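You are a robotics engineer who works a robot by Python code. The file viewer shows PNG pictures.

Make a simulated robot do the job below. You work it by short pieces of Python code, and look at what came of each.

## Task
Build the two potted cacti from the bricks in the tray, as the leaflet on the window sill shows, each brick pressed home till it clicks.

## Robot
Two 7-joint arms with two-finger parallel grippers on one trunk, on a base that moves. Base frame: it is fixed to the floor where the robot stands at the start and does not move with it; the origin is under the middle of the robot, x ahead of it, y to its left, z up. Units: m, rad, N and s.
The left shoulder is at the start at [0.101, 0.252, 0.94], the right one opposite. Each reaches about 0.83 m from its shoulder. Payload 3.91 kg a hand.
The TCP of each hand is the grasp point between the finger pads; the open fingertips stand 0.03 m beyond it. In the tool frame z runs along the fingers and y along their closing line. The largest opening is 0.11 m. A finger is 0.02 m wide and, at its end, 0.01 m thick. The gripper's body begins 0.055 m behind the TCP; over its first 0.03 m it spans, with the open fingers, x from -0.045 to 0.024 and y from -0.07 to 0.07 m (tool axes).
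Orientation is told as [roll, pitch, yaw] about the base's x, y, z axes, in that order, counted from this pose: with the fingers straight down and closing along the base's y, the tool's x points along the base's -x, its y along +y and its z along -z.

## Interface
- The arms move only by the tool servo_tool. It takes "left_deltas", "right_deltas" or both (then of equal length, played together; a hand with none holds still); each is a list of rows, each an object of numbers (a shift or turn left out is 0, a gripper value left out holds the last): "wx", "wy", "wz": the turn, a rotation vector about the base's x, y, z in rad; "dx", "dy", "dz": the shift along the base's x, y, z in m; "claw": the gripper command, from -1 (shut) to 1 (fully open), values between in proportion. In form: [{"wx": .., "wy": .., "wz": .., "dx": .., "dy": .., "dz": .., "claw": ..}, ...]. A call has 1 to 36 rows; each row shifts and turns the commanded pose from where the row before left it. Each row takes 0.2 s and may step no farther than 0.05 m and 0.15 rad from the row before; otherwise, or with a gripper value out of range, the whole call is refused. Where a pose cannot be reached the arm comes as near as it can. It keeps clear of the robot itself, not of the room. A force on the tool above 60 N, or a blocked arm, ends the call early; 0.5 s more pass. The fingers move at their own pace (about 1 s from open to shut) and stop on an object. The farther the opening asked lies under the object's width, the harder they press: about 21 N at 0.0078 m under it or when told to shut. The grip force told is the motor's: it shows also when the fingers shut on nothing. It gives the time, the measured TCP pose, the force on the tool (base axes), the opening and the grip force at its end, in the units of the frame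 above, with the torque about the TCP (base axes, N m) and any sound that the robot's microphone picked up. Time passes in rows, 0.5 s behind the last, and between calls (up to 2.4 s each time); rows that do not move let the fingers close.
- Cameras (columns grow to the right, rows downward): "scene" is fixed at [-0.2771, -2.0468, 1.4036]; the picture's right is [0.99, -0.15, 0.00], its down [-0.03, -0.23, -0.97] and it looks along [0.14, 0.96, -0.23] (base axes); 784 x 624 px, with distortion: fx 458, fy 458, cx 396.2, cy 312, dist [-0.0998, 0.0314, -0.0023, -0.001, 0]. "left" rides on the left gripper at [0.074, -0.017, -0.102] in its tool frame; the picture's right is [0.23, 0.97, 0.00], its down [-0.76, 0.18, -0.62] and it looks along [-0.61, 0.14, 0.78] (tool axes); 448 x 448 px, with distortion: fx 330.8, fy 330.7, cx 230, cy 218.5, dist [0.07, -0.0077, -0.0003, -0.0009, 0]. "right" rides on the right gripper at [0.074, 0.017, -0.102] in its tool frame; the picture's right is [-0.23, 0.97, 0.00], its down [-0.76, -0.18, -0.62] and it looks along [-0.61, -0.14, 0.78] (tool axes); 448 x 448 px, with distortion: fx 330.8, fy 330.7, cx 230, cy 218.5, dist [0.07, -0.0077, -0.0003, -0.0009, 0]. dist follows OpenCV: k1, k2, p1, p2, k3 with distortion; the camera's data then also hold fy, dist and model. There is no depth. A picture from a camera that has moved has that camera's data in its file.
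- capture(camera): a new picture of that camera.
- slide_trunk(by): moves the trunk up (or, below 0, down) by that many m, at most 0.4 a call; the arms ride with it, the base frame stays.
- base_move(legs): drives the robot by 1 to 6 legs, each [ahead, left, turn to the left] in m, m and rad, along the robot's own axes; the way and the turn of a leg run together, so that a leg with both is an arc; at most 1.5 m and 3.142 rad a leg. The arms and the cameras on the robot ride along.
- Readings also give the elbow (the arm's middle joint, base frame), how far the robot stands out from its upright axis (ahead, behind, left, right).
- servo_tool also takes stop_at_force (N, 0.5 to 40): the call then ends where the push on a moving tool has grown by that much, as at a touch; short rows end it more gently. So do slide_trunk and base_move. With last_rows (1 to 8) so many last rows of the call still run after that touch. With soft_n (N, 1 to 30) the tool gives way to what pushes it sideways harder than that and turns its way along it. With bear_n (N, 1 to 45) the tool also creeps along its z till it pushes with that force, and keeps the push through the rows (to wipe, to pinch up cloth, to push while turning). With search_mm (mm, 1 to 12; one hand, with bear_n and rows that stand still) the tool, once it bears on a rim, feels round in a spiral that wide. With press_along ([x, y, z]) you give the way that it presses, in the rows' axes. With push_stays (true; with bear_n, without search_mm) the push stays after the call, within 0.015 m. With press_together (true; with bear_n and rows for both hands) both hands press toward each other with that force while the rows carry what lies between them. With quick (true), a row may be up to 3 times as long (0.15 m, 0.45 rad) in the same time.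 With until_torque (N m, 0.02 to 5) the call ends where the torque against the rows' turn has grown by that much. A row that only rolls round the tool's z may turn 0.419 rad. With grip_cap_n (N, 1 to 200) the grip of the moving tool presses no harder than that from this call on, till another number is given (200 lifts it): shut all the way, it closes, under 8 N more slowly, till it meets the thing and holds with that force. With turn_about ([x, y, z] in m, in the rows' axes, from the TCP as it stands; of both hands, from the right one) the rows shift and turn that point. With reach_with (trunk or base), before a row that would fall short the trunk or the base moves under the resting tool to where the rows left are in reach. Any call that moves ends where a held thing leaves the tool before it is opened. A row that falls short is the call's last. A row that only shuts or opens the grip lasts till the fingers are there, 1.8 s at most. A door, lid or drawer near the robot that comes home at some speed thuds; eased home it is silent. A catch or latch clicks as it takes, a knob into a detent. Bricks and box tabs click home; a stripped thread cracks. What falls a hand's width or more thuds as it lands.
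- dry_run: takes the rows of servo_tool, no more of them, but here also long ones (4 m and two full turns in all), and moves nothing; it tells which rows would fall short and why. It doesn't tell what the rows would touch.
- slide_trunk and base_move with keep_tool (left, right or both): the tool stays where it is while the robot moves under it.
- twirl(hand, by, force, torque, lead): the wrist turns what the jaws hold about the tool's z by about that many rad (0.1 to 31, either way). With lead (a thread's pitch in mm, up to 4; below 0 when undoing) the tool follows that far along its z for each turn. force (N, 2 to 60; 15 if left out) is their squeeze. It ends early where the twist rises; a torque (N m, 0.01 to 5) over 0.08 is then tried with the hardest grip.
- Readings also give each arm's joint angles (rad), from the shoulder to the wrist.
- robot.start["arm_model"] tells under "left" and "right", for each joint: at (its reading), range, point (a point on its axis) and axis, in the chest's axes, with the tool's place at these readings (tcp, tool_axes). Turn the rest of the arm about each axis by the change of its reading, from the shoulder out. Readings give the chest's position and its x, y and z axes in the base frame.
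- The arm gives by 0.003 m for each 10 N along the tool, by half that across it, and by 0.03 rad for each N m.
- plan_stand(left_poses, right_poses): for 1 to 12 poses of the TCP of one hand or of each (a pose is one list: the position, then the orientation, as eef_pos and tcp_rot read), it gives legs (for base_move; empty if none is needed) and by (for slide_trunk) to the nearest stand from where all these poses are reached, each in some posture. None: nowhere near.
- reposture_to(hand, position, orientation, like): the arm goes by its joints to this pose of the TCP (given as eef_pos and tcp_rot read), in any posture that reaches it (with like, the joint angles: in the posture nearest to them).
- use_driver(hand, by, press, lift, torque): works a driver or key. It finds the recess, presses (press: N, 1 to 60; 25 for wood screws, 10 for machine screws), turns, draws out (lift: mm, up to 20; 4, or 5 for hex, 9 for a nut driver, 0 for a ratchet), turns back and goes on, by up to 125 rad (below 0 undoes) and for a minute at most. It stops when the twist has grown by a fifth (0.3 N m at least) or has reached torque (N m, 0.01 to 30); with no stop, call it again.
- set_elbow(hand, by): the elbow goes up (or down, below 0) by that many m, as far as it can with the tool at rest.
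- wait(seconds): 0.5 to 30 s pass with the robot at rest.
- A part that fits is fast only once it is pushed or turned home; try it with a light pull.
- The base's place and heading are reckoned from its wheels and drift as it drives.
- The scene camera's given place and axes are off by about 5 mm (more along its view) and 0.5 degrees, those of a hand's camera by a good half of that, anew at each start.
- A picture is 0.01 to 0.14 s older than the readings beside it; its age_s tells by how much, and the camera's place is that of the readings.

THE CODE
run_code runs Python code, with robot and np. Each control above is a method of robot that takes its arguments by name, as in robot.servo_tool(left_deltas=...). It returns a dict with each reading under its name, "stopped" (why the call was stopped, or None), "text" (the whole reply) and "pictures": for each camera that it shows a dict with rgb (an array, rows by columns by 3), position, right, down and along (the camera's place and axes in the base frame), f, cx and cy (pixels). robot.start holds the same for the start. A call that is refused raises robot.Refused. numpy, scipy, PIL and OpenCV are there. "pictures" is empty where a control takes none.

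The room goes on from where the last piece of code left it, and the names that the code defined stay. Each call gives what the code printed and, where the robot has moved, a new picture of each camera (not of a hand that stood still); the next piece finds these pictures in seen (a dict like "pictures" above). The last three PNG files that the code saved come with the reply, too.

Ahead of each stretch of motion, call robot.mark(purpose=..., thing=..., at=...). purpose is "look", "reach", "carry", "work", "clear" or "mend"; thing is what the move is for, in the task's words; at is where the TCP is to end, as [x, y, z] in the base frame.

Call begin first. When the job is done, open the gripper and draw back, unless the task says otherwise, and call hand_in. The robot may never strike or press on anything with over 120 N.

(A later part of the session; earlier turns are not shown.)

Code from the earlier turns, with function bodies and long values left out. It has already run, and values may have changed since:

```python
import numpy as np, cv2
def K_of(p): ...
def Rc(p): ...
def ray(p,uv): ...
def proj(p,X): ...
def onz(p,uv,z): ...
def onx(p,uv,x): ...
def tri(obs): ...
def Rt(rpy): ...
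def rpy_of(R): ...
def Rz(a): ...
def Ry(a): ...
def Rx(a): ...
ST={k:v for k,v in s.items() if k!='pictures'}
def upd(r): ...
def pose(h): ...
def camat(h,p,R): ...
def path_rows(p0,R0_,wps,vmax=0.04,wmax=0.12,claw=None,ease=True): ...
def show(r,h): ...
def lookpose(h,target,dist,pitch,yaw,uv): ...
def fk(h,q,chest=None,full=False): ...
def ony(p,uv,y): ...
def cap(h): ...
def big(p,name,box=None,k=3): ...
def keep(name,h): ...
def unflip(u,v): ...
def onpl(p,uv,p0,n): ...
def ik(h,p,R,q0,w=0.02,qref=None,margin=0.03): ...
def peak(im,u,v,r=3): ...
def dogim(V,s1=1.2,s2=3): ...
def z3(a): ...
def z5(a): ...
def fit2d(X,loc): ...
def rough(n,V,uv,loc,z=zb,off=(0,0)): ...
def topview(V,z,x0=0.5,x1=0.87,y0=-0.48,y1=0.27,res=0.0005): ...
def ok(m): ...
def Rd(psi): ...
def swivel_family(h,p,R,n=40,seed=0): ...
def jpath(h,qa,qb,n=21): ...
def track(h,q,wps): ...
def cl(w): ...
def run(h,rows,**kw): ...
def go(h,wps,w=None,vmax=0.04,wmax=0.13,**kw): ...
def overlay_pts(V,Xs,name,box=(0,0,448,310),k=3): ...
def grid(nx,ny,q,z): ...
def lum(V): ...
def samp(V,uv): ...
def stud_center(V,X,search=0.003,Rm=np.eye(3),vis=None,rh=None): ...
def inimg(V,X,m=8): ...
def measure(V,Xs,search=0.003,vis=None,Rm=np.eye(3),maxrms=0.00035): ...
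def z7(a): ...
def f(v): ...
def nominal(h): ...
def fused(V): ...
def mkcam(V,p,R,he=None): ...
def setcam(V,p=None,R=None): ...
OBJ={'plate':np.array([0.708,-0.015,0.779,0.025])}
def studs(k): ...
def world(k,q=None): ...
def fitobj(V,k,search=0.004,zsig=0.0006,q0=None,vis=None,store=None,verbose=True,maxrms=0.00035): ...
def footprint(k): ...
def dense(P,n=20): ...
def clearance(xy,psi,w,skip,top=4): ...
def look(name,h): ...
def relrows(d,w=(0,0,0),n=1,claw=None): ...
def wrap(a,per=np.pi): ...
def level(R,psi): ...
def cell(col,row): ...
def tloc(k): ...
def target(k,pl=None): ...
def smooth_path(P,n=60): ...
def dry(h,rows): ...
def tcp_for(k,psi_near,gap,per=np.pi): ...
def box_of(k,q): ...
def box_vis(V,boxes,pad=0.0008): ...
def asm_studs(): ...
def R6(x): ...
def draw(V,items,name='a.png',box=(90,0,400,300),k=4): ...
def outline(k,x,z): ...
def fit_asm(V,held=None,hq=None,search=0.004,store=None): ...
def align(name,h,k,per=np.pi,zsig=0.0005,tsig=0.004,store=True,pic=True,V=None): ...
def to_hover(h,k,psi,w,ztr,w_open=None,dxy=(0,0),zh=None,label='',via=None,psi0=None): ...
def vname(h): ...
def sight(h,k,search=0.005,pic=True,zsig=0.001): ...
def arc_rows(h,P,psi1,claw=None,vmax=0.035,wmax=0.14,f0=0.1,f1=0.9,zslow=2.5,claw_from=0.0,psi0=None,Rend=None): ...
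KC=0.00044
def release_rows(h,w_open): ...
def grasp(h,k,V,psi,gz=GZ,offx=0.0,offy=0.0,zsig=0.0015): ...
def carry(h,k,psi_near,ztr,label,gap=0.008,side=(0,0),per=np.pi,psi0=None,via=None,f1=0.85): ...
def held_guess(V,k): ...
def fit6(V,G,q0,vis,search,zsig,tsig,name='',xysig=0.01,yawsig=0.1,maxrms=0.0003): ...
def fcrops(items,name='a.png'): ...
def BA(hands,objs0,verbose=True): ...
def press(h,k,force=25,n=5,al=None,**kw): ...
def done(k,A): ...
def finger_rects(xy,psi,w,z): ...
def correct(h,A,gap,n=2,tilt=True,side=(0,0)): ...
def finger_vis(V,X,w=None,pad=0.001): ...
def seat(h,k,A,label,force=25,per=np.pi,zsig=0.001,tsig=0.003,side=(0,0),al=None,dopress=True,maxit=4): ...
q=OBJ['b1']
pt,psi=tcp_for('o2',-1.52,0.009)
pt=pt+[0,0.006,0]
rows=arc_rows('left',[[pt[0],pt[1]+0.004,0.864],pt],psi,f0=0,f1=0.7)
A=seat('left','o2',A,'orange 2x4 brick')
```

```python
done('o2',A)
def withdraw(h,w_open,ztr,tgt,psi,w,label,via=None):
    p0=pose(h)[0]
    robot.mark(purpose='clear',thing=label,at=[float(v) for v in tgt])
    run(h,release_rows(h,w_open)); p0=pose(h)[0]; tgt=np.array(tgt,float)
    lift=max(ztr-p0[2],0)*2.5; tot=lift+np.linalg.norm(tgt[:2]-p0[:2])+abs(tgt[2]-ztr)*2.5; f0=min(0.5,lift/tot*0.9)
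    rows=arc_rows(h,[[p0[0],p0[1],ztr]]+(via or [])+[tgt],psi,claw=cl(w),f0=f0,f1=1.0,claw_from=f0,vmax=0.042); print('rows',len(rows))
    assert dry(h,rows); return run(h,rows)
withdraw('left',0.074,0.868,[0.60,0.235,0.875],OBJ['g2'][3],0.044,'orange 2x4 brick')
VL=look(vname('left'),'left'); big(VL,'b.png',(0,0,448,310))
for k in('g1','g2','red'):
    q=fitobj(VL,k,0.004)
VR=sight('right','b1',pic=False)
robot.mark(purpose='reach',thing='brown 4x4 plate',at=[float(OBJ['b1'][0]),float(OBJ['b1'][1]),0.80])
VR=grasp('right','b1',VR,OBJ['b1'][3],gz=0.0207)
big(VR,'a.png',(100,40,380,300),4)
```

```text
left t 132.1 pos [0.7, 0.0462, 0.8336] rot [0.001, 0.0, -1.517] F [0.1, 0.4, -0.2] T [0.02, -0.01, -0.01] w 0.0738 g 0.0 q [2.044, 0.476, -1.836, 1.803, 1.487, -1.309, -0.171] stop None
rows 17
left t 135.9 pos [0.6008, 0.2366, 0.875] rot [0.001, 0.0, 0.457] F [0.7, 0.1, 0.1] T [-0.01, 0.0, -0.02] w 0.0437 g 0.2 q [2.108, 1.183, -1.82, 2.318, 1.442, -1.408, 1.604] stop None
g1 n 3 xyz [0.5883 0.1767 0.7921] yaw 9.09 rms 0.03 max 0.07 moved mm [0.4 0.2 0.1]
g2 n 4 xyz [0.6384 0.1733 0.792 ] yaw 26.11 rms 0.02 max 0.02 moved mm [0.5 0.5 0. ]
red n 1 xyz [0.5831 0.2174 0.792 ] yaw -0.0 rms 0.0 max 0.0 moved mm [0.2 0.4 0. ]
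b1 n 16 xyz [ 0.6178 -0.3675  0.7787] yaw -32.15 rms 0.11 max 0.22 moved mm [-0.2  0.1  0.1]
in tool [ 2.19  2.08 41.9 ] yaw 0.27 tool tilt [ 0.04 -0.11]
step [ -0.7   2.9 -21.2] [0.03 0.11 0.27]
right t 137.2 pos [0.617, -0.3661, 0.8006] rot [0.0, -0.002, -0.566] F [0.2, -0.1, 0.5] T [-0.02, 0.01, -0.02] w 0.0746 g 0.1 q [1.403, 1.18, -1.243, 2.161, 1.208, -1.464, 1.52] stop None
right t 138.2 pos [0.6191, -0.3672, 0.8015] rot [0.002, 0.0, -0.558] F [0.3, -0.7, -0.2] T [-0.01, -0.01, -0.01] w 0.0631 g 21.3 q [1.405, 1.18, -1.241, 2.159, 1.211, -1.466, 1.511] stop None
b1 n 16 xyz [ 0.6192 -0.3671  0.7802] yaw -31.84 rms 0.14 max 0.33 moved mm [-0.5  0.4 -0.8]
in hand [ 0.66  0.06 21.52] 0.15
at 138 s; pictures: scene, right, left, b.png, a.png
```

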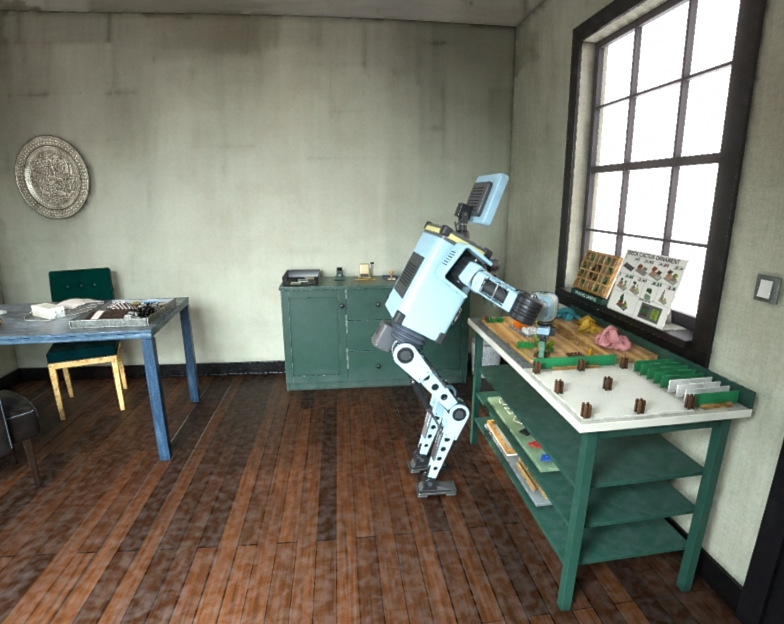

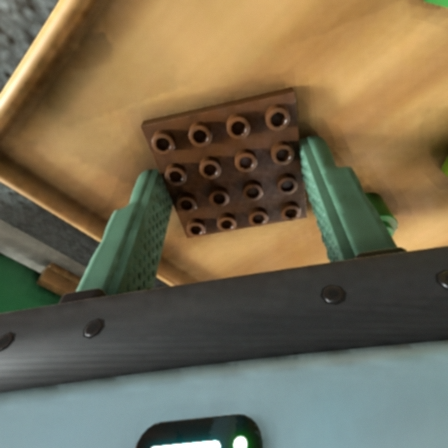

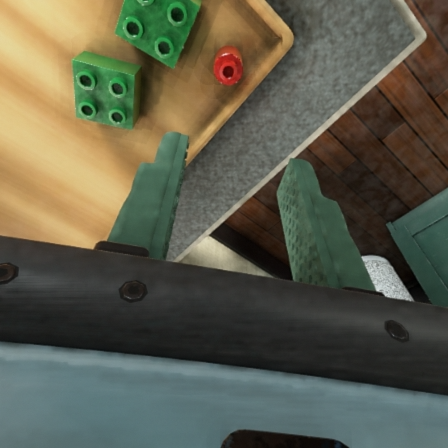

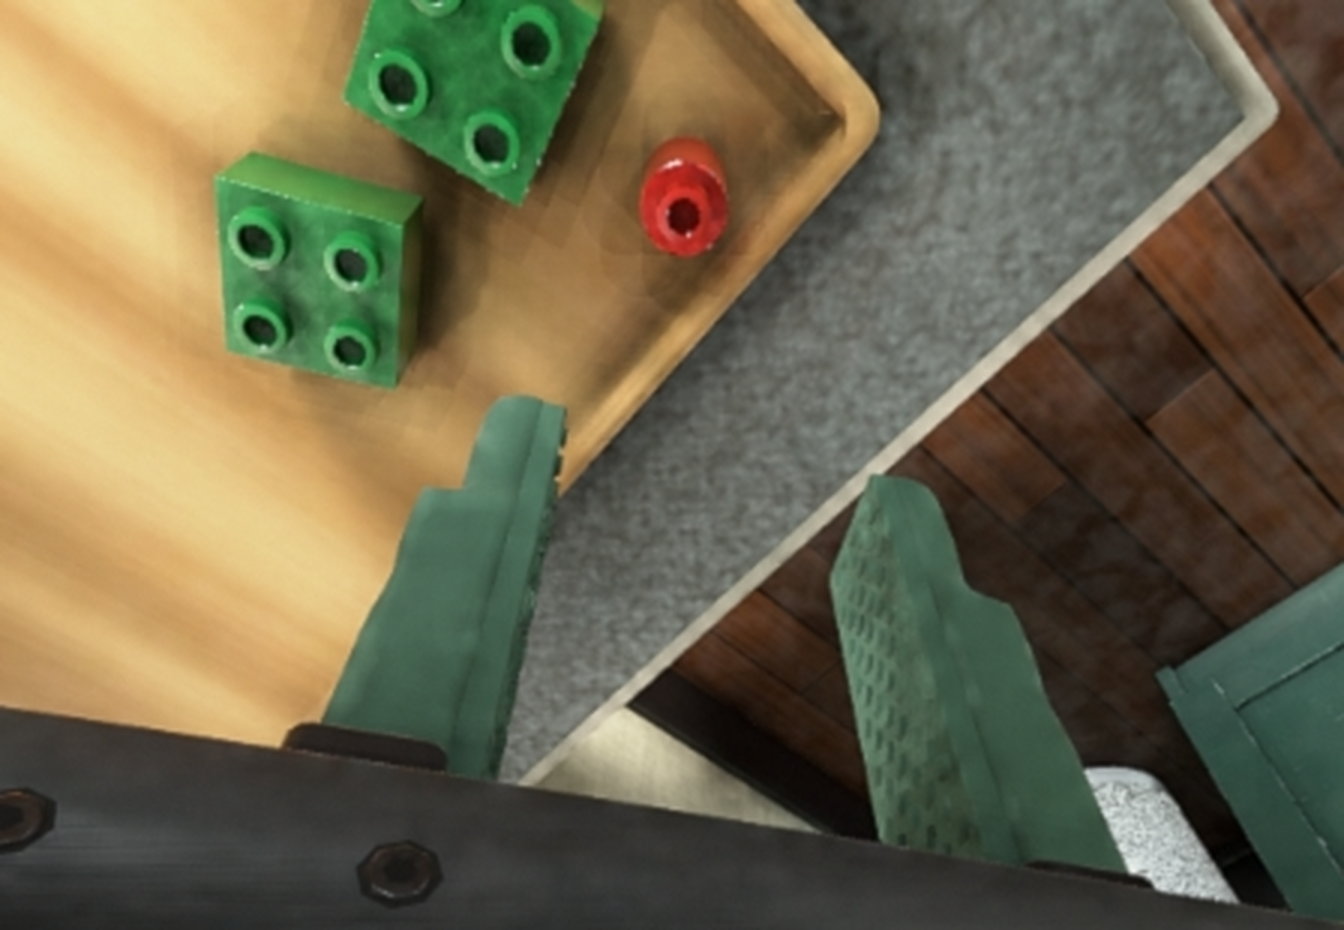

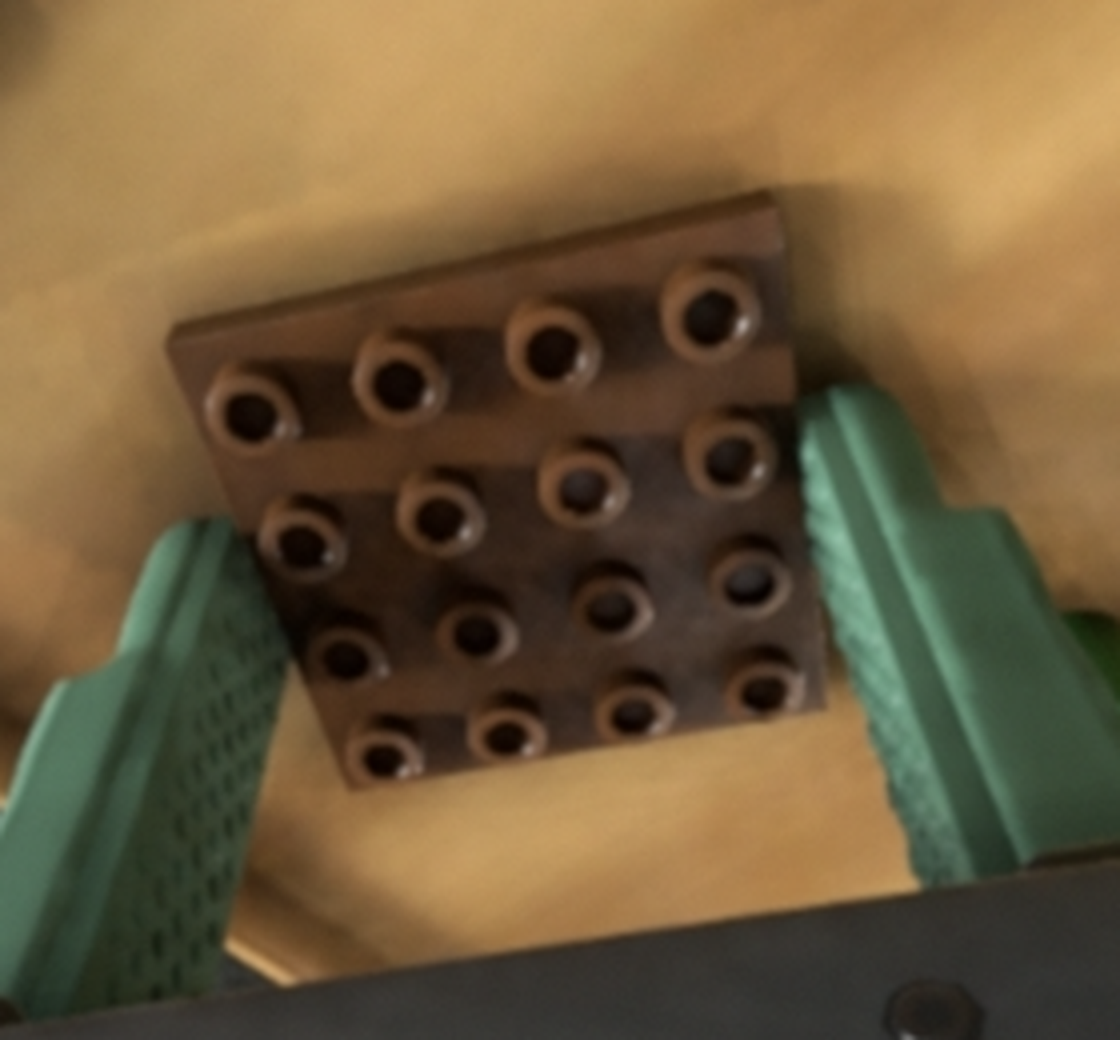

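```python
carry('right','b1',0,0.846,'brown 4x4 plate',gap=0.0085,per=np.pi/2)
A=align(vname('right'),'right','b1',per=np.pi/2,zsig=0.001,tsig=0.006,store=False)
```

```text
rows 14 to [ 0.7068 -0.0667  0.8348] 2.9
right t 141.3 pos [0.7057, -0.0668, 0.8347] rot [-0.001, 0.003, 0.046] F [0.0, -0.4, 0.5] T [-0.02, -0.05, 0.02] w 0.0631 g 20.7 q [1.662, 0.244, -1.36, 1.618, 1.189, -1.693, 1.257] stop None
b1 n 16 xyz [ 0.7061 -0.0676  0.8141] yaw 2.76 tilt [-0.03  0.04] rms 0.12 max 0.2 d mm [-0.  0. -0.]
asm n 17 xyz [ 0.7039 -0.0199  0.7803] yaw 3.06 tilt [-0.06  0.02] rms 0.21 max 0.29 d mm [ 0.4 -1.1  1.1]
OFFSET mm [-0.4   0.17  8.16] yaw deg -0.3 tilt deg [0.03 0.01]
in tool [ 0.69  0.11 21.52] tool tilt [-0.08  0.17]
at 141 s; pictures: scene, right, a.png
```

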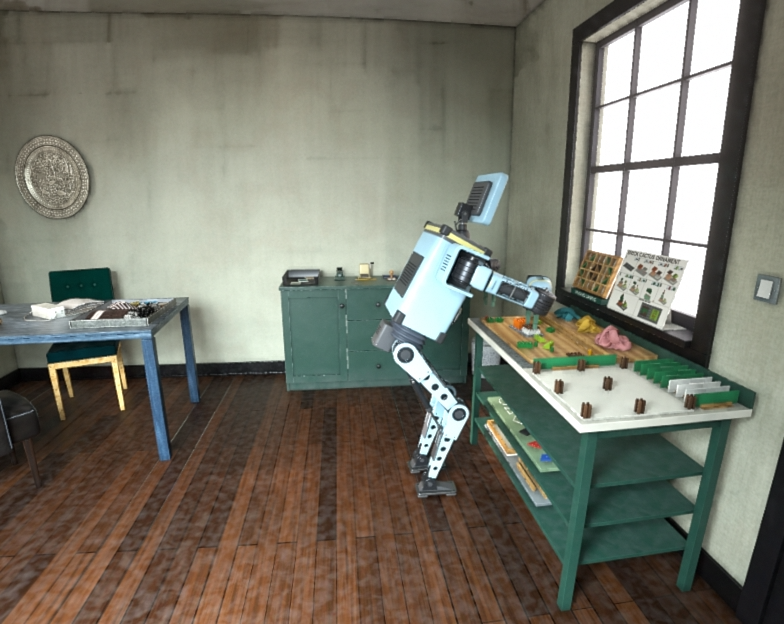

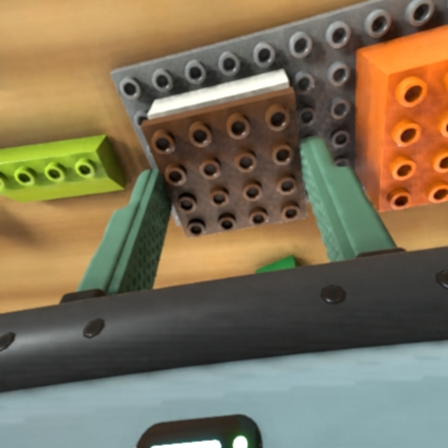

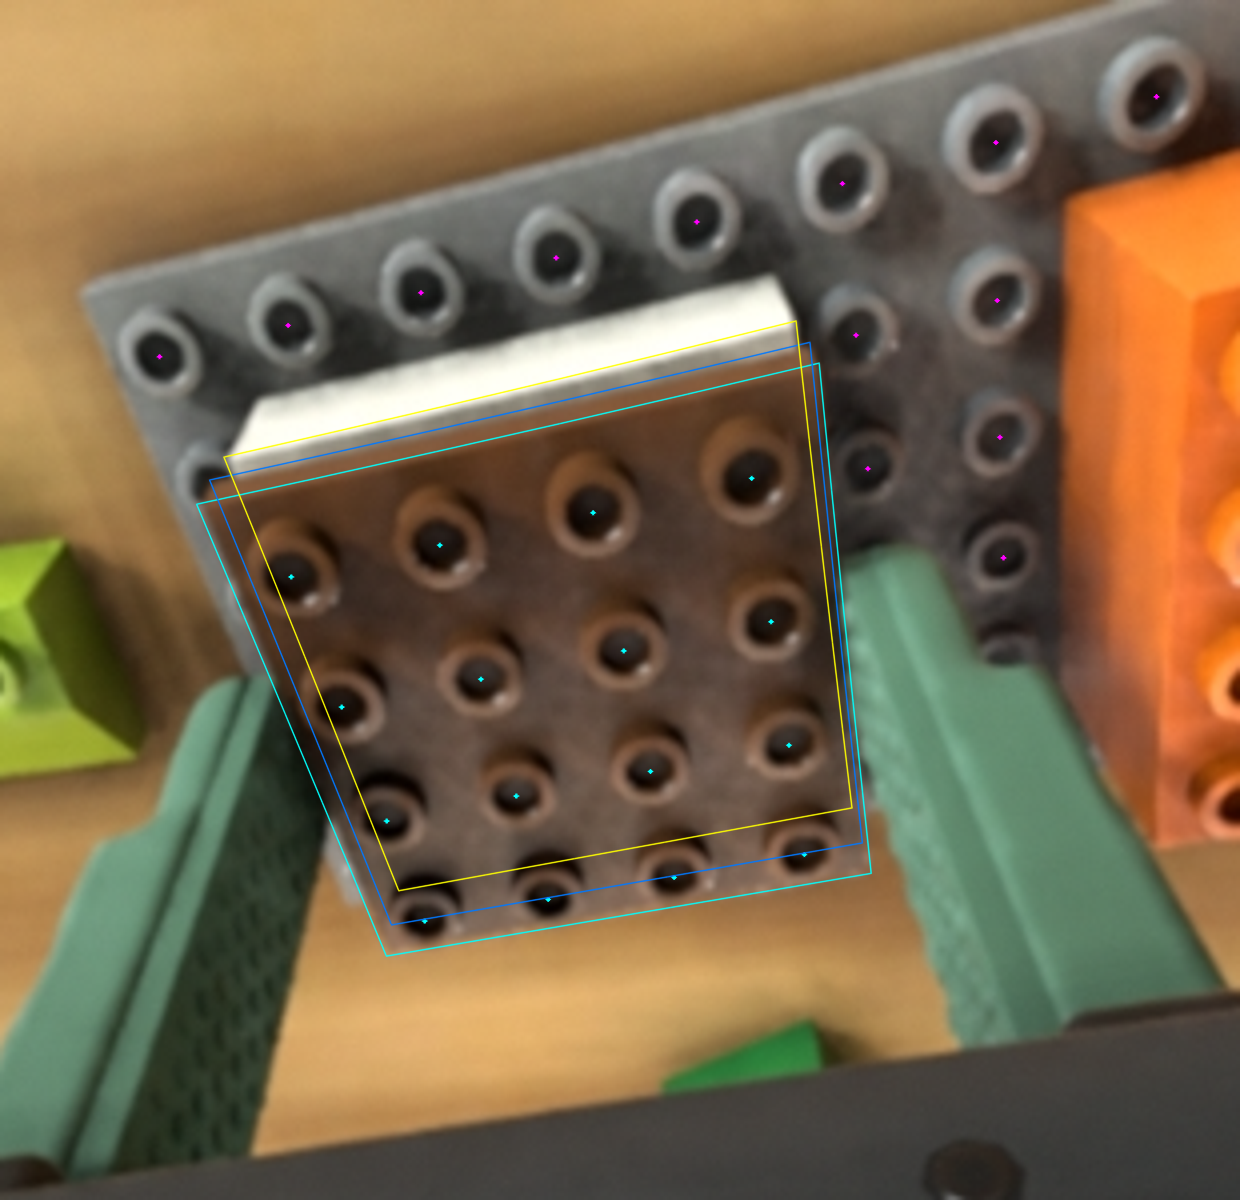

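```python
A=seat('right','b1',A,'brown 4x4 plate',per=np.pi/2,tsig=0.006,force=26)
```

```text
step mm [ 0.41 -0.15 -5.56]
right t 142.2 pos [0.7063, -0.0685, 0.8302] rot [0.001, 0.0, 0.054] F [0.5, -0.1, 4.0] T [0.0, -0.16, -0.03] w 0.0631 g 20.9 q [1.653, 0.25, -1.363, 1.621, 1.18, -1.682, 1.25] stop None
b1 n 16 xyz [ 0.7054 -0.0687  0.8088] yaw 3.22 tilt [ 0.06 -0.11] rms 0.12 max 0.2 d mm [-0.  0.  0.]
asm n 17 xyz [ 0.7043 -0.0204  0.7795] yaw 3.01 tilt [-0.12 -0.  ] rms 0.28 max 0.58 d mm [ 0.7 -1.7  0.3]
OFFSET mm [-1.34 -0.37  3.63] yaw deg 0.21 tilt deg [ 0.18 -0.11]
in tool [ 0.7   0.1  21.49] tool tilt [ 0.05 -0.03]
step mm [1.31 0.44 0.  ]
right t 143.0 pos [0.7048, -0.0671, 0.8297] rot [-0.001, -0.002, 0.054] F [0.0, -2.0, 7.5] T [0.05, -0.09, -0.03] w 0.0631 g 21.1 q [1.653, 0.246, -1.363, 1.618, 1.176, -1.682, 1.25] stop None
b1 n 16 xyz [ 0.7051 -0.0677  0.8083] yaw 3.18 tilt [-0.06 -0.21] rms 0.14 max 0.26 d mm [-0.1  0.   0.1]
asm n 16 xyz [ 0.7037 -0.02    0.7788] yaw 3.06 tilt [-0.18  0.09] rms 0.21 max 0.38 d mm [ 0.2 -1.2 -0.4]
OFFSET mm [-1.12  0.16  3.71] yaw deg 0.12 tilt deg [ 0.12 -0.3 ]
in tool [ 0.73  0.11 21.44] tool tilt [-0.04 -0.09]
step mm [ 1.13 -0.1   0.  ]
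right t 143.7 pos [0.7077, -0.0658, 0.8299] rot [0.003, -0.002, 0.054] F [-1.6, -0.3, 7.4] T [0.02, -0.12, 0.02] w 0.0631 g 21.0 q [1.655, 0.243, -1.363, 1.606, 1.178, -1.681, 1.241] stop None
b1 n 16 xyz [ 0.7074 -0.0665  0.809 ] yaw 3.22 tilt [ 0.12 -0.22] rms 0.12 max 0.22 d mm [-0.1  0.1  0.1]
asm n 17 xyz [ 0.7056 -0.0189  0.7797] yaw 3.3 tilt [-0.02  0.06] rms 0.26 max 0.55 d mm [ 2.  -0.2  0.5]
OFFSET mm [-0.91  0.43  3.72] yaw deg -0.08 tilt deg [ 0.14 -0.28]
in tool [ 0.73  0.12 21.45] tool tilt [ 0.15 -0.1 ]
step mm [ 0.94 -0.38  0.  ]
right t 144.4 pos [0.7078, -0.0658, 0.8299] rot [0.003, -0.002, 0.054] F [-3.0, 0.5, 7.0] T [0.05, -0.14, -0.02] w 0.0631 g 20.8 q [1.655, 0.241, -1.363, 1.606, 1.178, -1.681, 1.241] stop None
b1 n 16 xyz [ 0.7075 -0.0665  0.809 ] yaw 3.23 tilt [ 0.15 -0.21] rms 0.12 max 0.19 d mm [-0.1  0.1  0.1]
asm n 17 xyz [ 0.7057 -0.0189  0.7797] yaw 3.31 tilt [-0.02  0.01] rms 0.23 max 0.5 d mm [ 2.1 -0.2  0.5]
OFFSET mm [-0.89  0.45  3.69] yaw deg -0.08 tilt deg [ 0.17 -0.22]
in tool [ 0.73  0.12 21.43] tool tilt [ 0.15 -0.11]
not pressed 0.000996104704911757
at 144 s; pictures: scene, right
```

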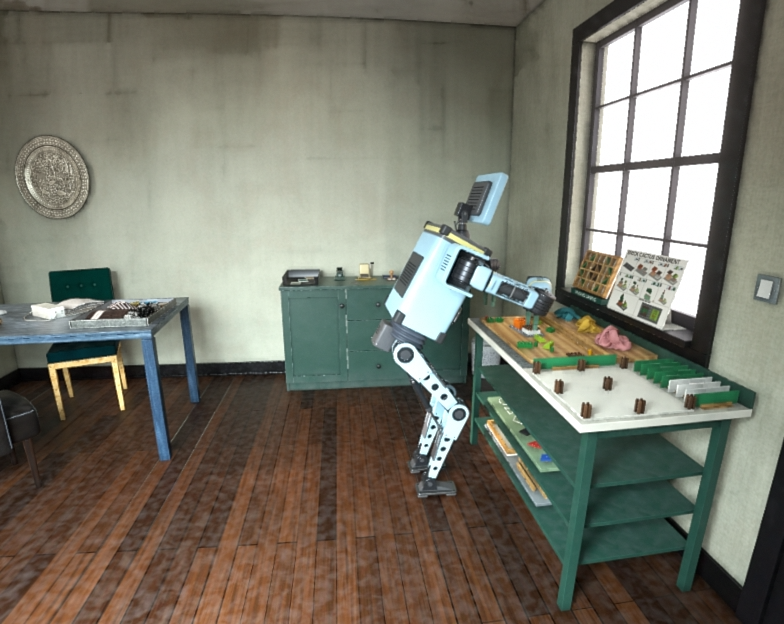

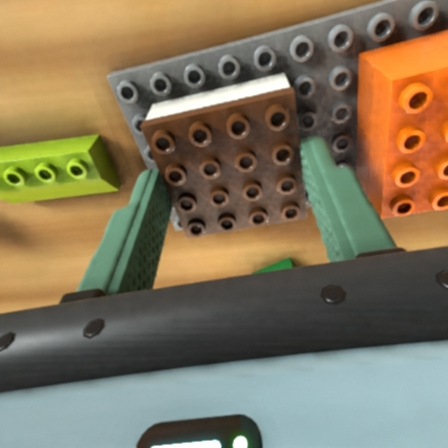

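```python
r=run('right',[dict(dz=0.0030,dy=-0.0002),dict(dz=0.0)])
A=align(vname('right'),'right','b1',per=np.pi/2,zsig=0.001,tsig=0.006,store=False,pic=False)
```

```text
right t 144.9 pos [0.7089, -0.0677, 0.8302] rot [0.0, 0.002, 0.054] F [-0.5, -0.5, -0.6] T [0.03, -0.02, -0.01] w 0.0631 g 20.8 q [1.656, 0.243, -1.361, 1.602, 1.182, -1.682, 1.237] stop None
b1 n 16 xyz [ 0.7089 -0.0674  0.8088] yaw 3.24 tilt [ 0.01 -0.02] rms 0.13 max 0.22 d mm [-0.1  0.1  0.1]
asm n 16 xyz [ 0.7062 -0.0191  0.7795] yaw 3.36 tilt [-0.09 -0.04] rms 0.22 max 0.39 d mm [ 2.7 -0.4  0.3]
OFFSET mm [-0.14 -0.35  3.63] yaw deg -0.12 tilt deg [0.1  0.03]
in tool [ 0.73  0.12 21.45] tool tilt [0.01 0.14]
at 145 s; pictures: scene
```

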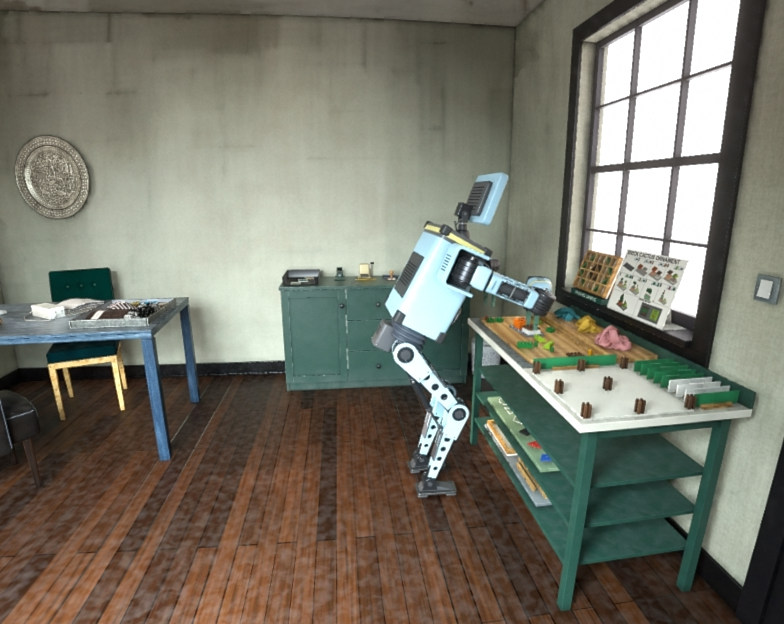

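```python
A=press('right','b1',force=26,per=np.pi/2,tsig=0.01)
```

```text
right t 146.3 pos [0.709, -0.0668, 0.826] rot [-0.002, -0.001, 0.054] F [-1.5, -3.5, 23.2] T [-0.13, 0.02, 0.01] w 0.0631 g 20.8 q [1.649, 0.239, -1.363, 1.593, 1.171, -1.677, 1.232] stop None
b1 n 16 xyz [ 0.7084 -0.0667  0.8071] yaw 3.28 tilt [ 0.18 -0.17] rms 0.14 max 0.2 d mm [-0.2  0.   2. ]
asm n 17 xyz [ 0.7055 -0.0189  0.7788] yaw 3.14 tilt [-0.14  0.1 ] rms 0.22 max 0.35 d mm [ 2.  -0.2 -0.4]
OFFSET mm [0.25 0.12 2.63] yaw deg 0.14 tilt deg [ 0.32 -0.27]
in tool [ 0.88  0.1  19.5 ] tool tilt [-0.06 -0.11]
at 146 s; pictures: scene, right, a.png
```

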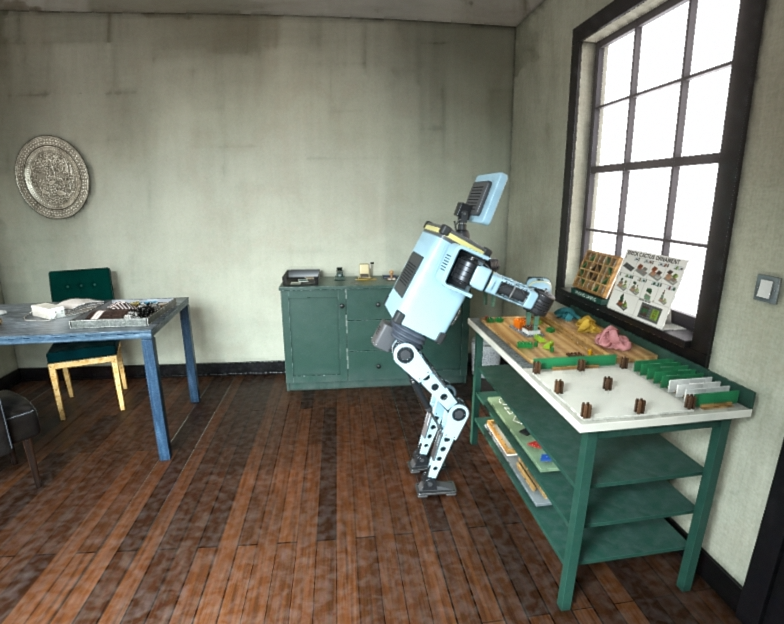

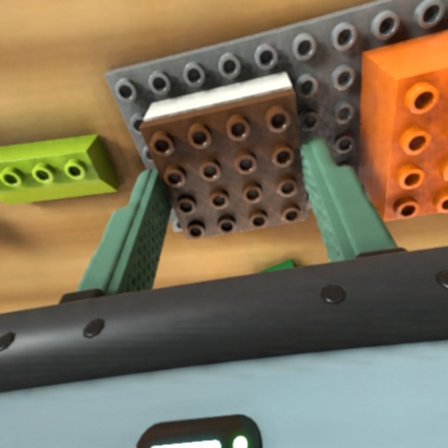

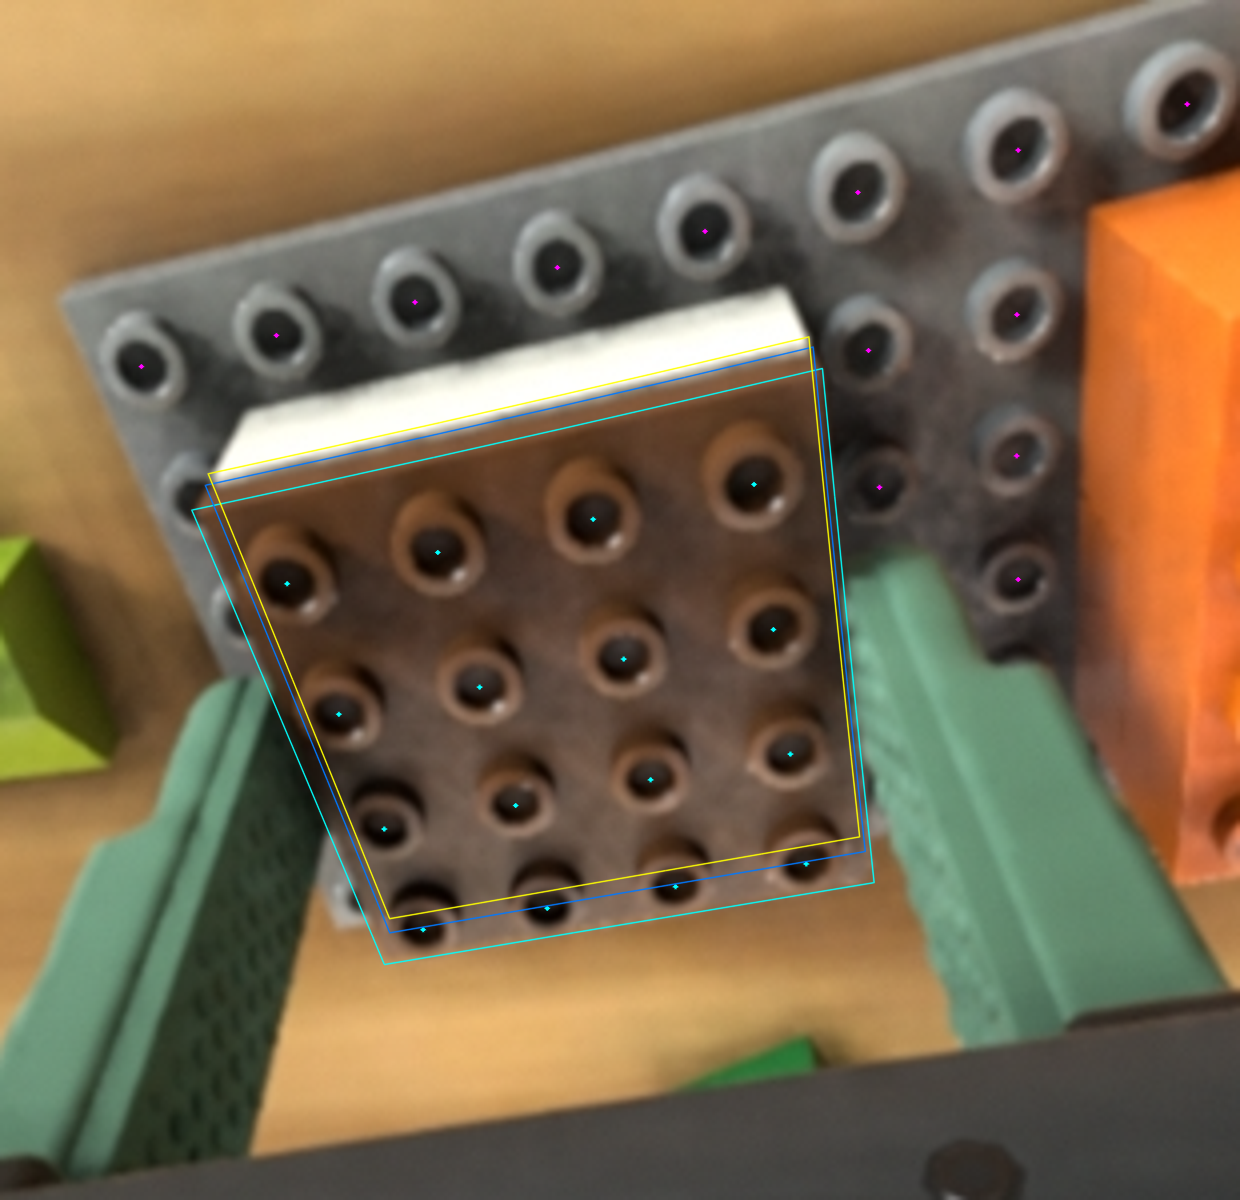

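```python
def fit_placed(V,k,gap=0.002,per=np.pi/2):
    """a part lying on the model, not held: its offset from home"""
    xa,oba=fit_asm(V,k,target(k)+[0,0,gap,0])
    t=tloc(k); Ra=R6(xa); T=xa[:3]+Ra@t[:3]
    xh,obh=fit6(V,studs(k),np.r_[T+[0,0,gap],xa[3]+t[3]],lambda x:None,0.002,0.003,0.02,k)
    d=Ra.T@(xh[:3]-T); print('OFFSET mm',np.round(d*1e3,2),'yaw',round(np.degrees(wrap(xh[3]-xa[3]-t[3],per)),2),'tilt',np.round(np.degrees(xh[4:]-xa[4:]),2))
    p,R=V['tcp']; print('in tool',np.round(R.T@(xh[:3]-p)*1e3,2))
    draw(V,[('px',oba[1],(255,0,255)),('px',obh[1],(0,255,255)),('ln',outline(k,xh,'top'),(0,255,255)),('ln',outline(k,np.r_[T,xa[3]+t[3],xa[4:]],'bot'),(255,255,0))])
    return dict(V=V,d=Rz(xa[3])@d,xh=xh,xa=xa)
def fingertip_ready(h,A,k):
    p,R=A['V']['tcp']; OBJ['plate']=np.r_[A['xa'][:2],0.7792,A['xa'][3]]
    up=A['xh'][2]+0.0304+0.005-p[2]; lat=(A['xh'][:3]-p)*[1,1,0]
    robot.mark(purpose='work',thing='brown 4x4 plate, pressed home with the fingertips',at=[float(A['xh'][0]),float(A['xh'][1]),float(target(k)[2]+0.0304)])
    rows=release_rows(h,0.072)+relrows([0,0,up*0.6])+relrows(lat+[0,0,up*0.4])+[dict(dz=0.0),dict(claw=cl(0.006))]
    return run(h,rows)
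fingertip_ready('right',A,'b1')
B=fit_placed(look(vname('right'),'right'),'b1',0.003)
```

```text
right t 148.6 pos [0.7076, -0.0685, 0.8442] rot [0.0, 0.005, 0.056] F [-0.5, 0.0, 0.4] T [0.01, 0.02, 0.02] w 0.0071 g 0.0 q [1.669, 0.243, -1.339, 1.618, 1.197, -1.714, 1.244] stop None
asm n 26 xyz [ 0.7049 -0.0199  0.7799] yaw 3.15 tilt [-0.09  0.1 ] rms 0.2 max 0.34 d mm [-0.6 -1.   0.7]
b1 n 7 xyz [ 0.7076 -0.0677  0.8085] yaw 3.38 tilt [0.5  0.05] rms 0.09 max 0.12 d mm [ 0.   0.1 -0.1]
OFFSET mm [0.02 0.07 2.87] yaw 0.23 tilt [ 0.59 -0.05]
in tool [ 0.21  0.87 36.33]
at 149 s; pictures: scene, right, a.png
```

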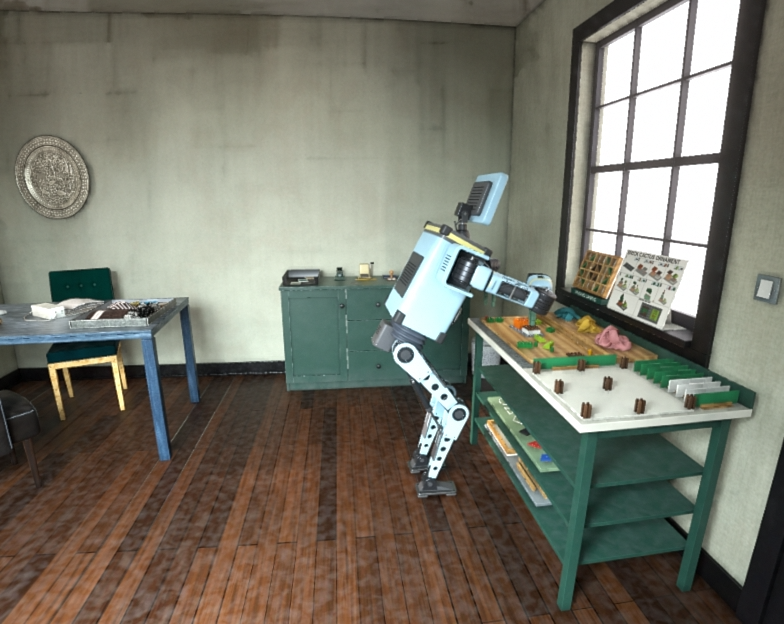

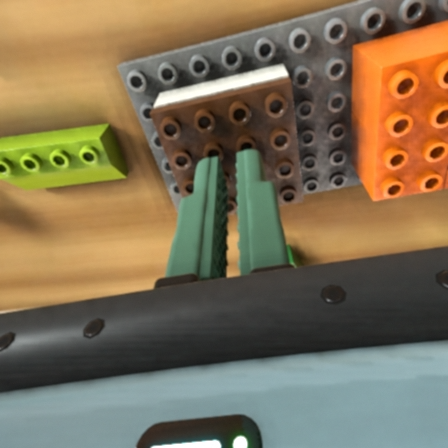

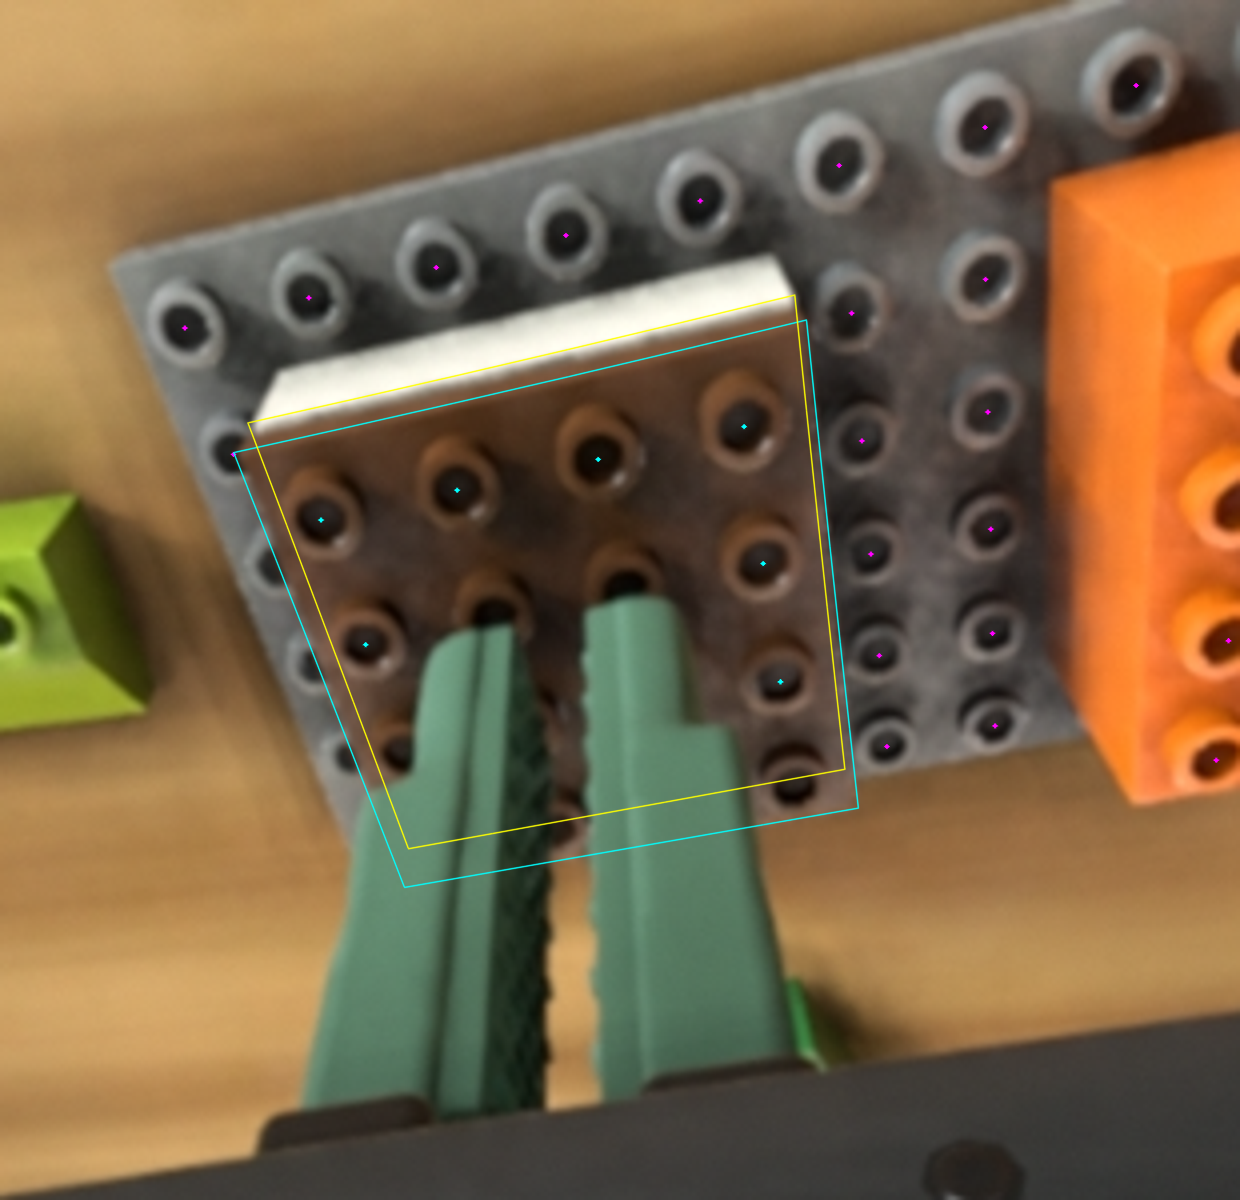

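```python
def fingertip_press(h,B,k,force=40):
    p,R=B['V']['tcp']; d=B['xh'][:3]+[0,0,0.0304+0.0003]-p
    run(h,relrows(d*[1,1,0.6])+relrows(d*[0,0,0.4]))
    r=run(h,[dict(dz=0.0)]*6,bear_n=force,press_along=[0,0,-1])
    B=fit_placed(look(vname(h),h),k,0.001); B['click']='click' in r['text']; return B
B=fingertip_press('right',B,'b1')
```

```text
right t 149.4 pos [0.7083, -0.066, 0.8387] rot [0.0, 0.003, 0.055] F [0.5, -0.5, 3.0] T [-0.01, -0.04, -0.05] w 0.0071 g 0.0 q [1.658, 0.239, -1.344, 1.611, 1.187, -1.703, 1.243] stop None
right t 150.9 pos [0.7065, -0.0657, 0.8351] rot [-0.001, -0.001, 0.055] F [-3.2, -6.0, 35.4] T [-0.18, 0.16, 0.03] w 0.0071 g 0.1 q [1.651, 0.236, -1.346, 1.602, 1.175, -1.698, 1.237] stop None
  >> heard: click
asm n 24 xyz [ 0.7051 -0.0186  0.7796] yaw 3.2 tilt [-0.1  0.1] rms 0.18 max 0.29 d mm [-0.4  0.3  0.4]
b1 n 7 xyz [ 0.7078 -0.0663  0.8055] yaw 3.4 tilt [ 0.44 -0.22] rms 0.12 max 0.25 d mm [-0.1  0.2 -0.8]
OFFSET mm [-0.05  0.16  0.18] yaw 0.21 tilt [ 0.54 -0.31]
in tool [-0.26 -0.26 30.01]
at 151 s; pictures: scene, right, a.png
```

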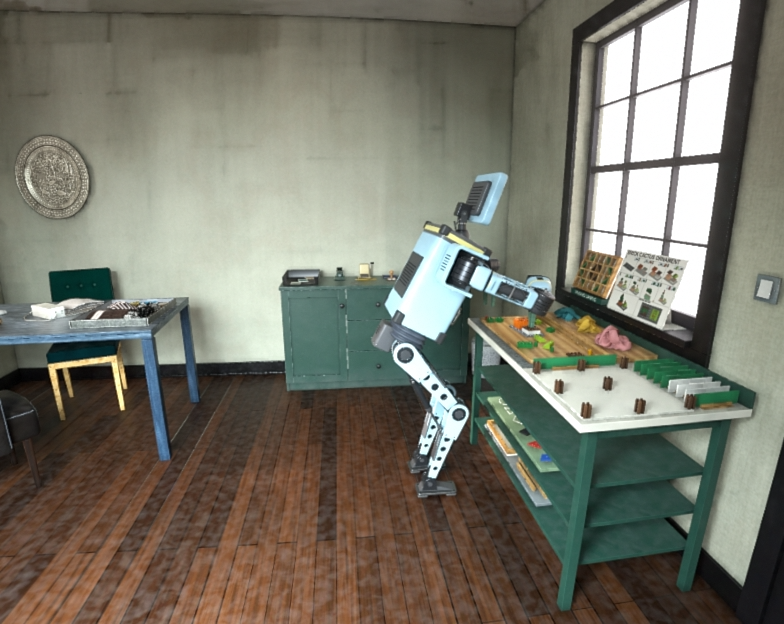

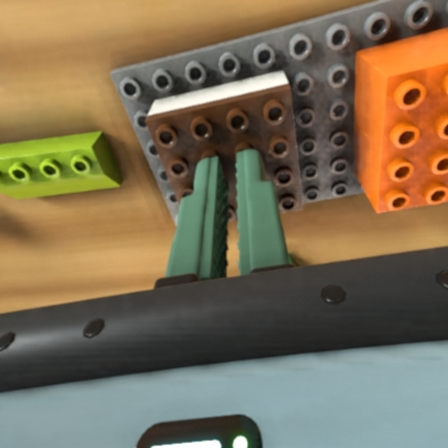

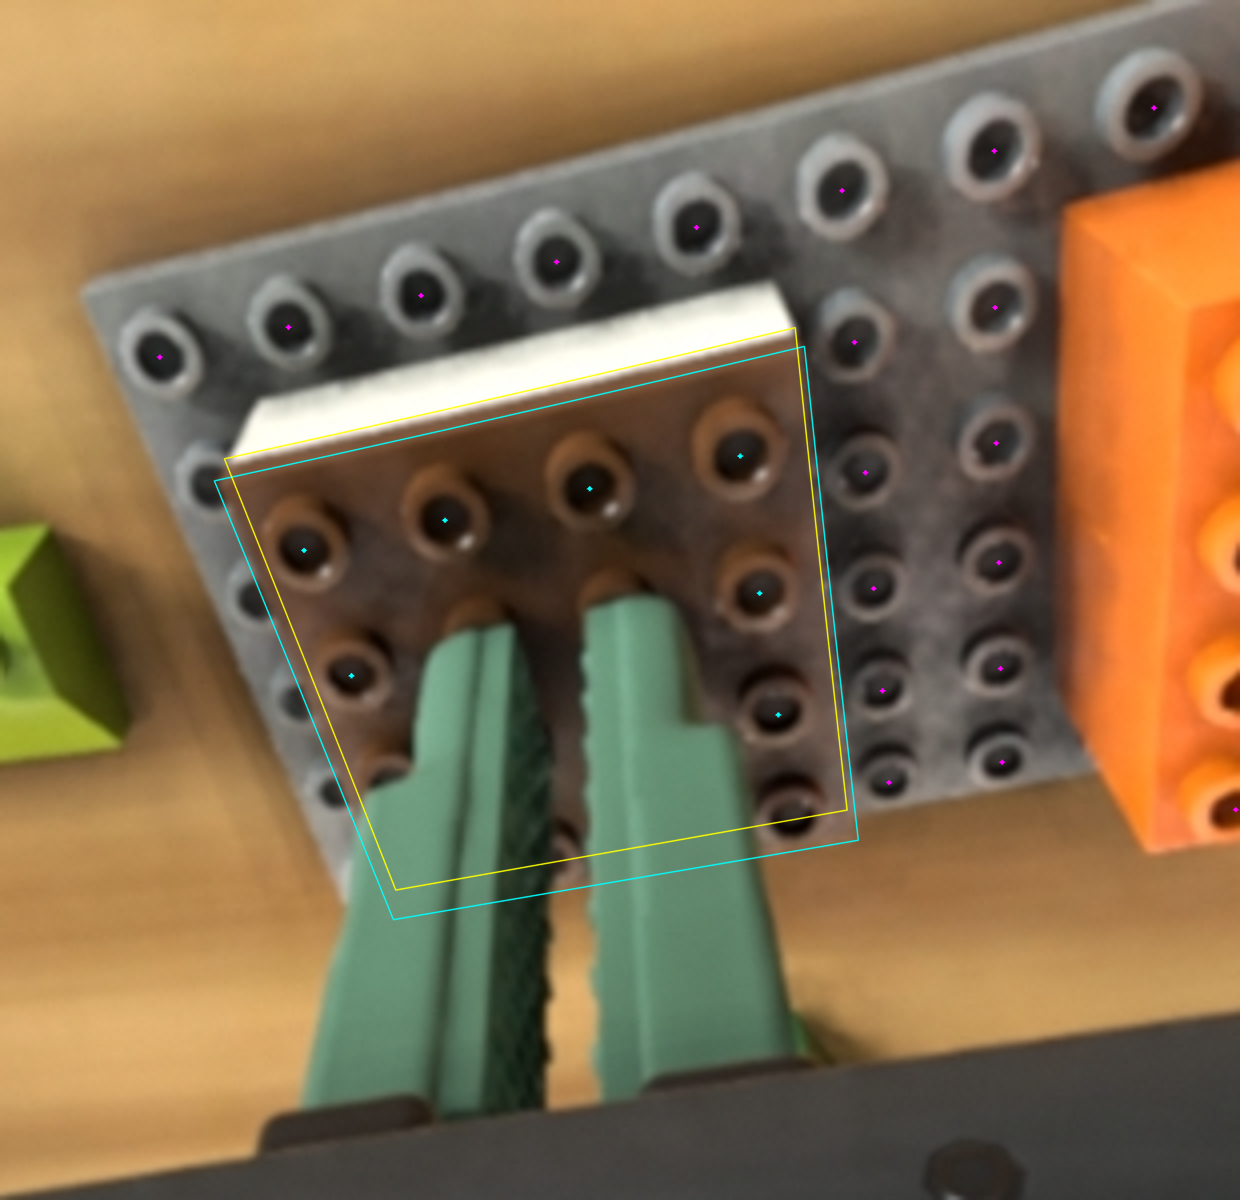

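```python
done('b1',B)
def unload(h,extra=0.004):
    fz=max(ST[h+'_contact_force'][2],0); up=fz*KC+extra
    return run(h,relrows([0,0,up*0.55])+relrows([0,0,up*0.45]))
p0=pose('right')[0]
robot.mark(purpose='clear',thing='brown 4x4 plate',at=[float(p0[0]),float(p0[1]),0.85])
unload('right',0.010)
q=OBJ['b2']
to_hover('right','b2',q[3]+np.pi/2,0.075,0.85,label='brown 4x4 plate',zh=0.826)
VR=sight('right','b2')
print(clearance(OBJ['b2'],OBJ['b2'][3]+np.pi/2,0.075,'b2'))
```

```text
right t 151.8 pos [0.7076, -0.0664, 0.8434] rot [0.003, 0.003, 0.053] F [-0.7, 0.3, -0.6] T [-0.01, 0.0, -0.02] w 0.0071 g 0.0 q [1.66, 0.239, -1.33, 1.618, 1.189, -1.717, 1.243] stop None
rows 14
right t 154.9 pos [0.7535, -0.4119, 0.8252] rot [-0.005, -0.003, 1.559] F [0.3, -0.7, 0.2] T [-0.03, 0.04, 0.03] w 0.0745 g 0.0 q [1.672, 0.988, -1.316, 1.628, 1.353, -1.501, -0.944] stop None
b2 n 16 xyz [ 0.7548 -0.41    0.7785] yaw -0.62 rms 0.1 max 0.27 moved mm [ 0.4 -0.8 -0.7]
in tool [-1.56 -0.02 47.66] yaw 0.08 tool tilt [-0.23 -0.18]
[(11.2, 'yel', -1), (18.8, 'rim', 1), (19.4, 'rim', -1), (62.9, 'c2', 1)]
at 155 s; pictures: scene, right, a.png
```

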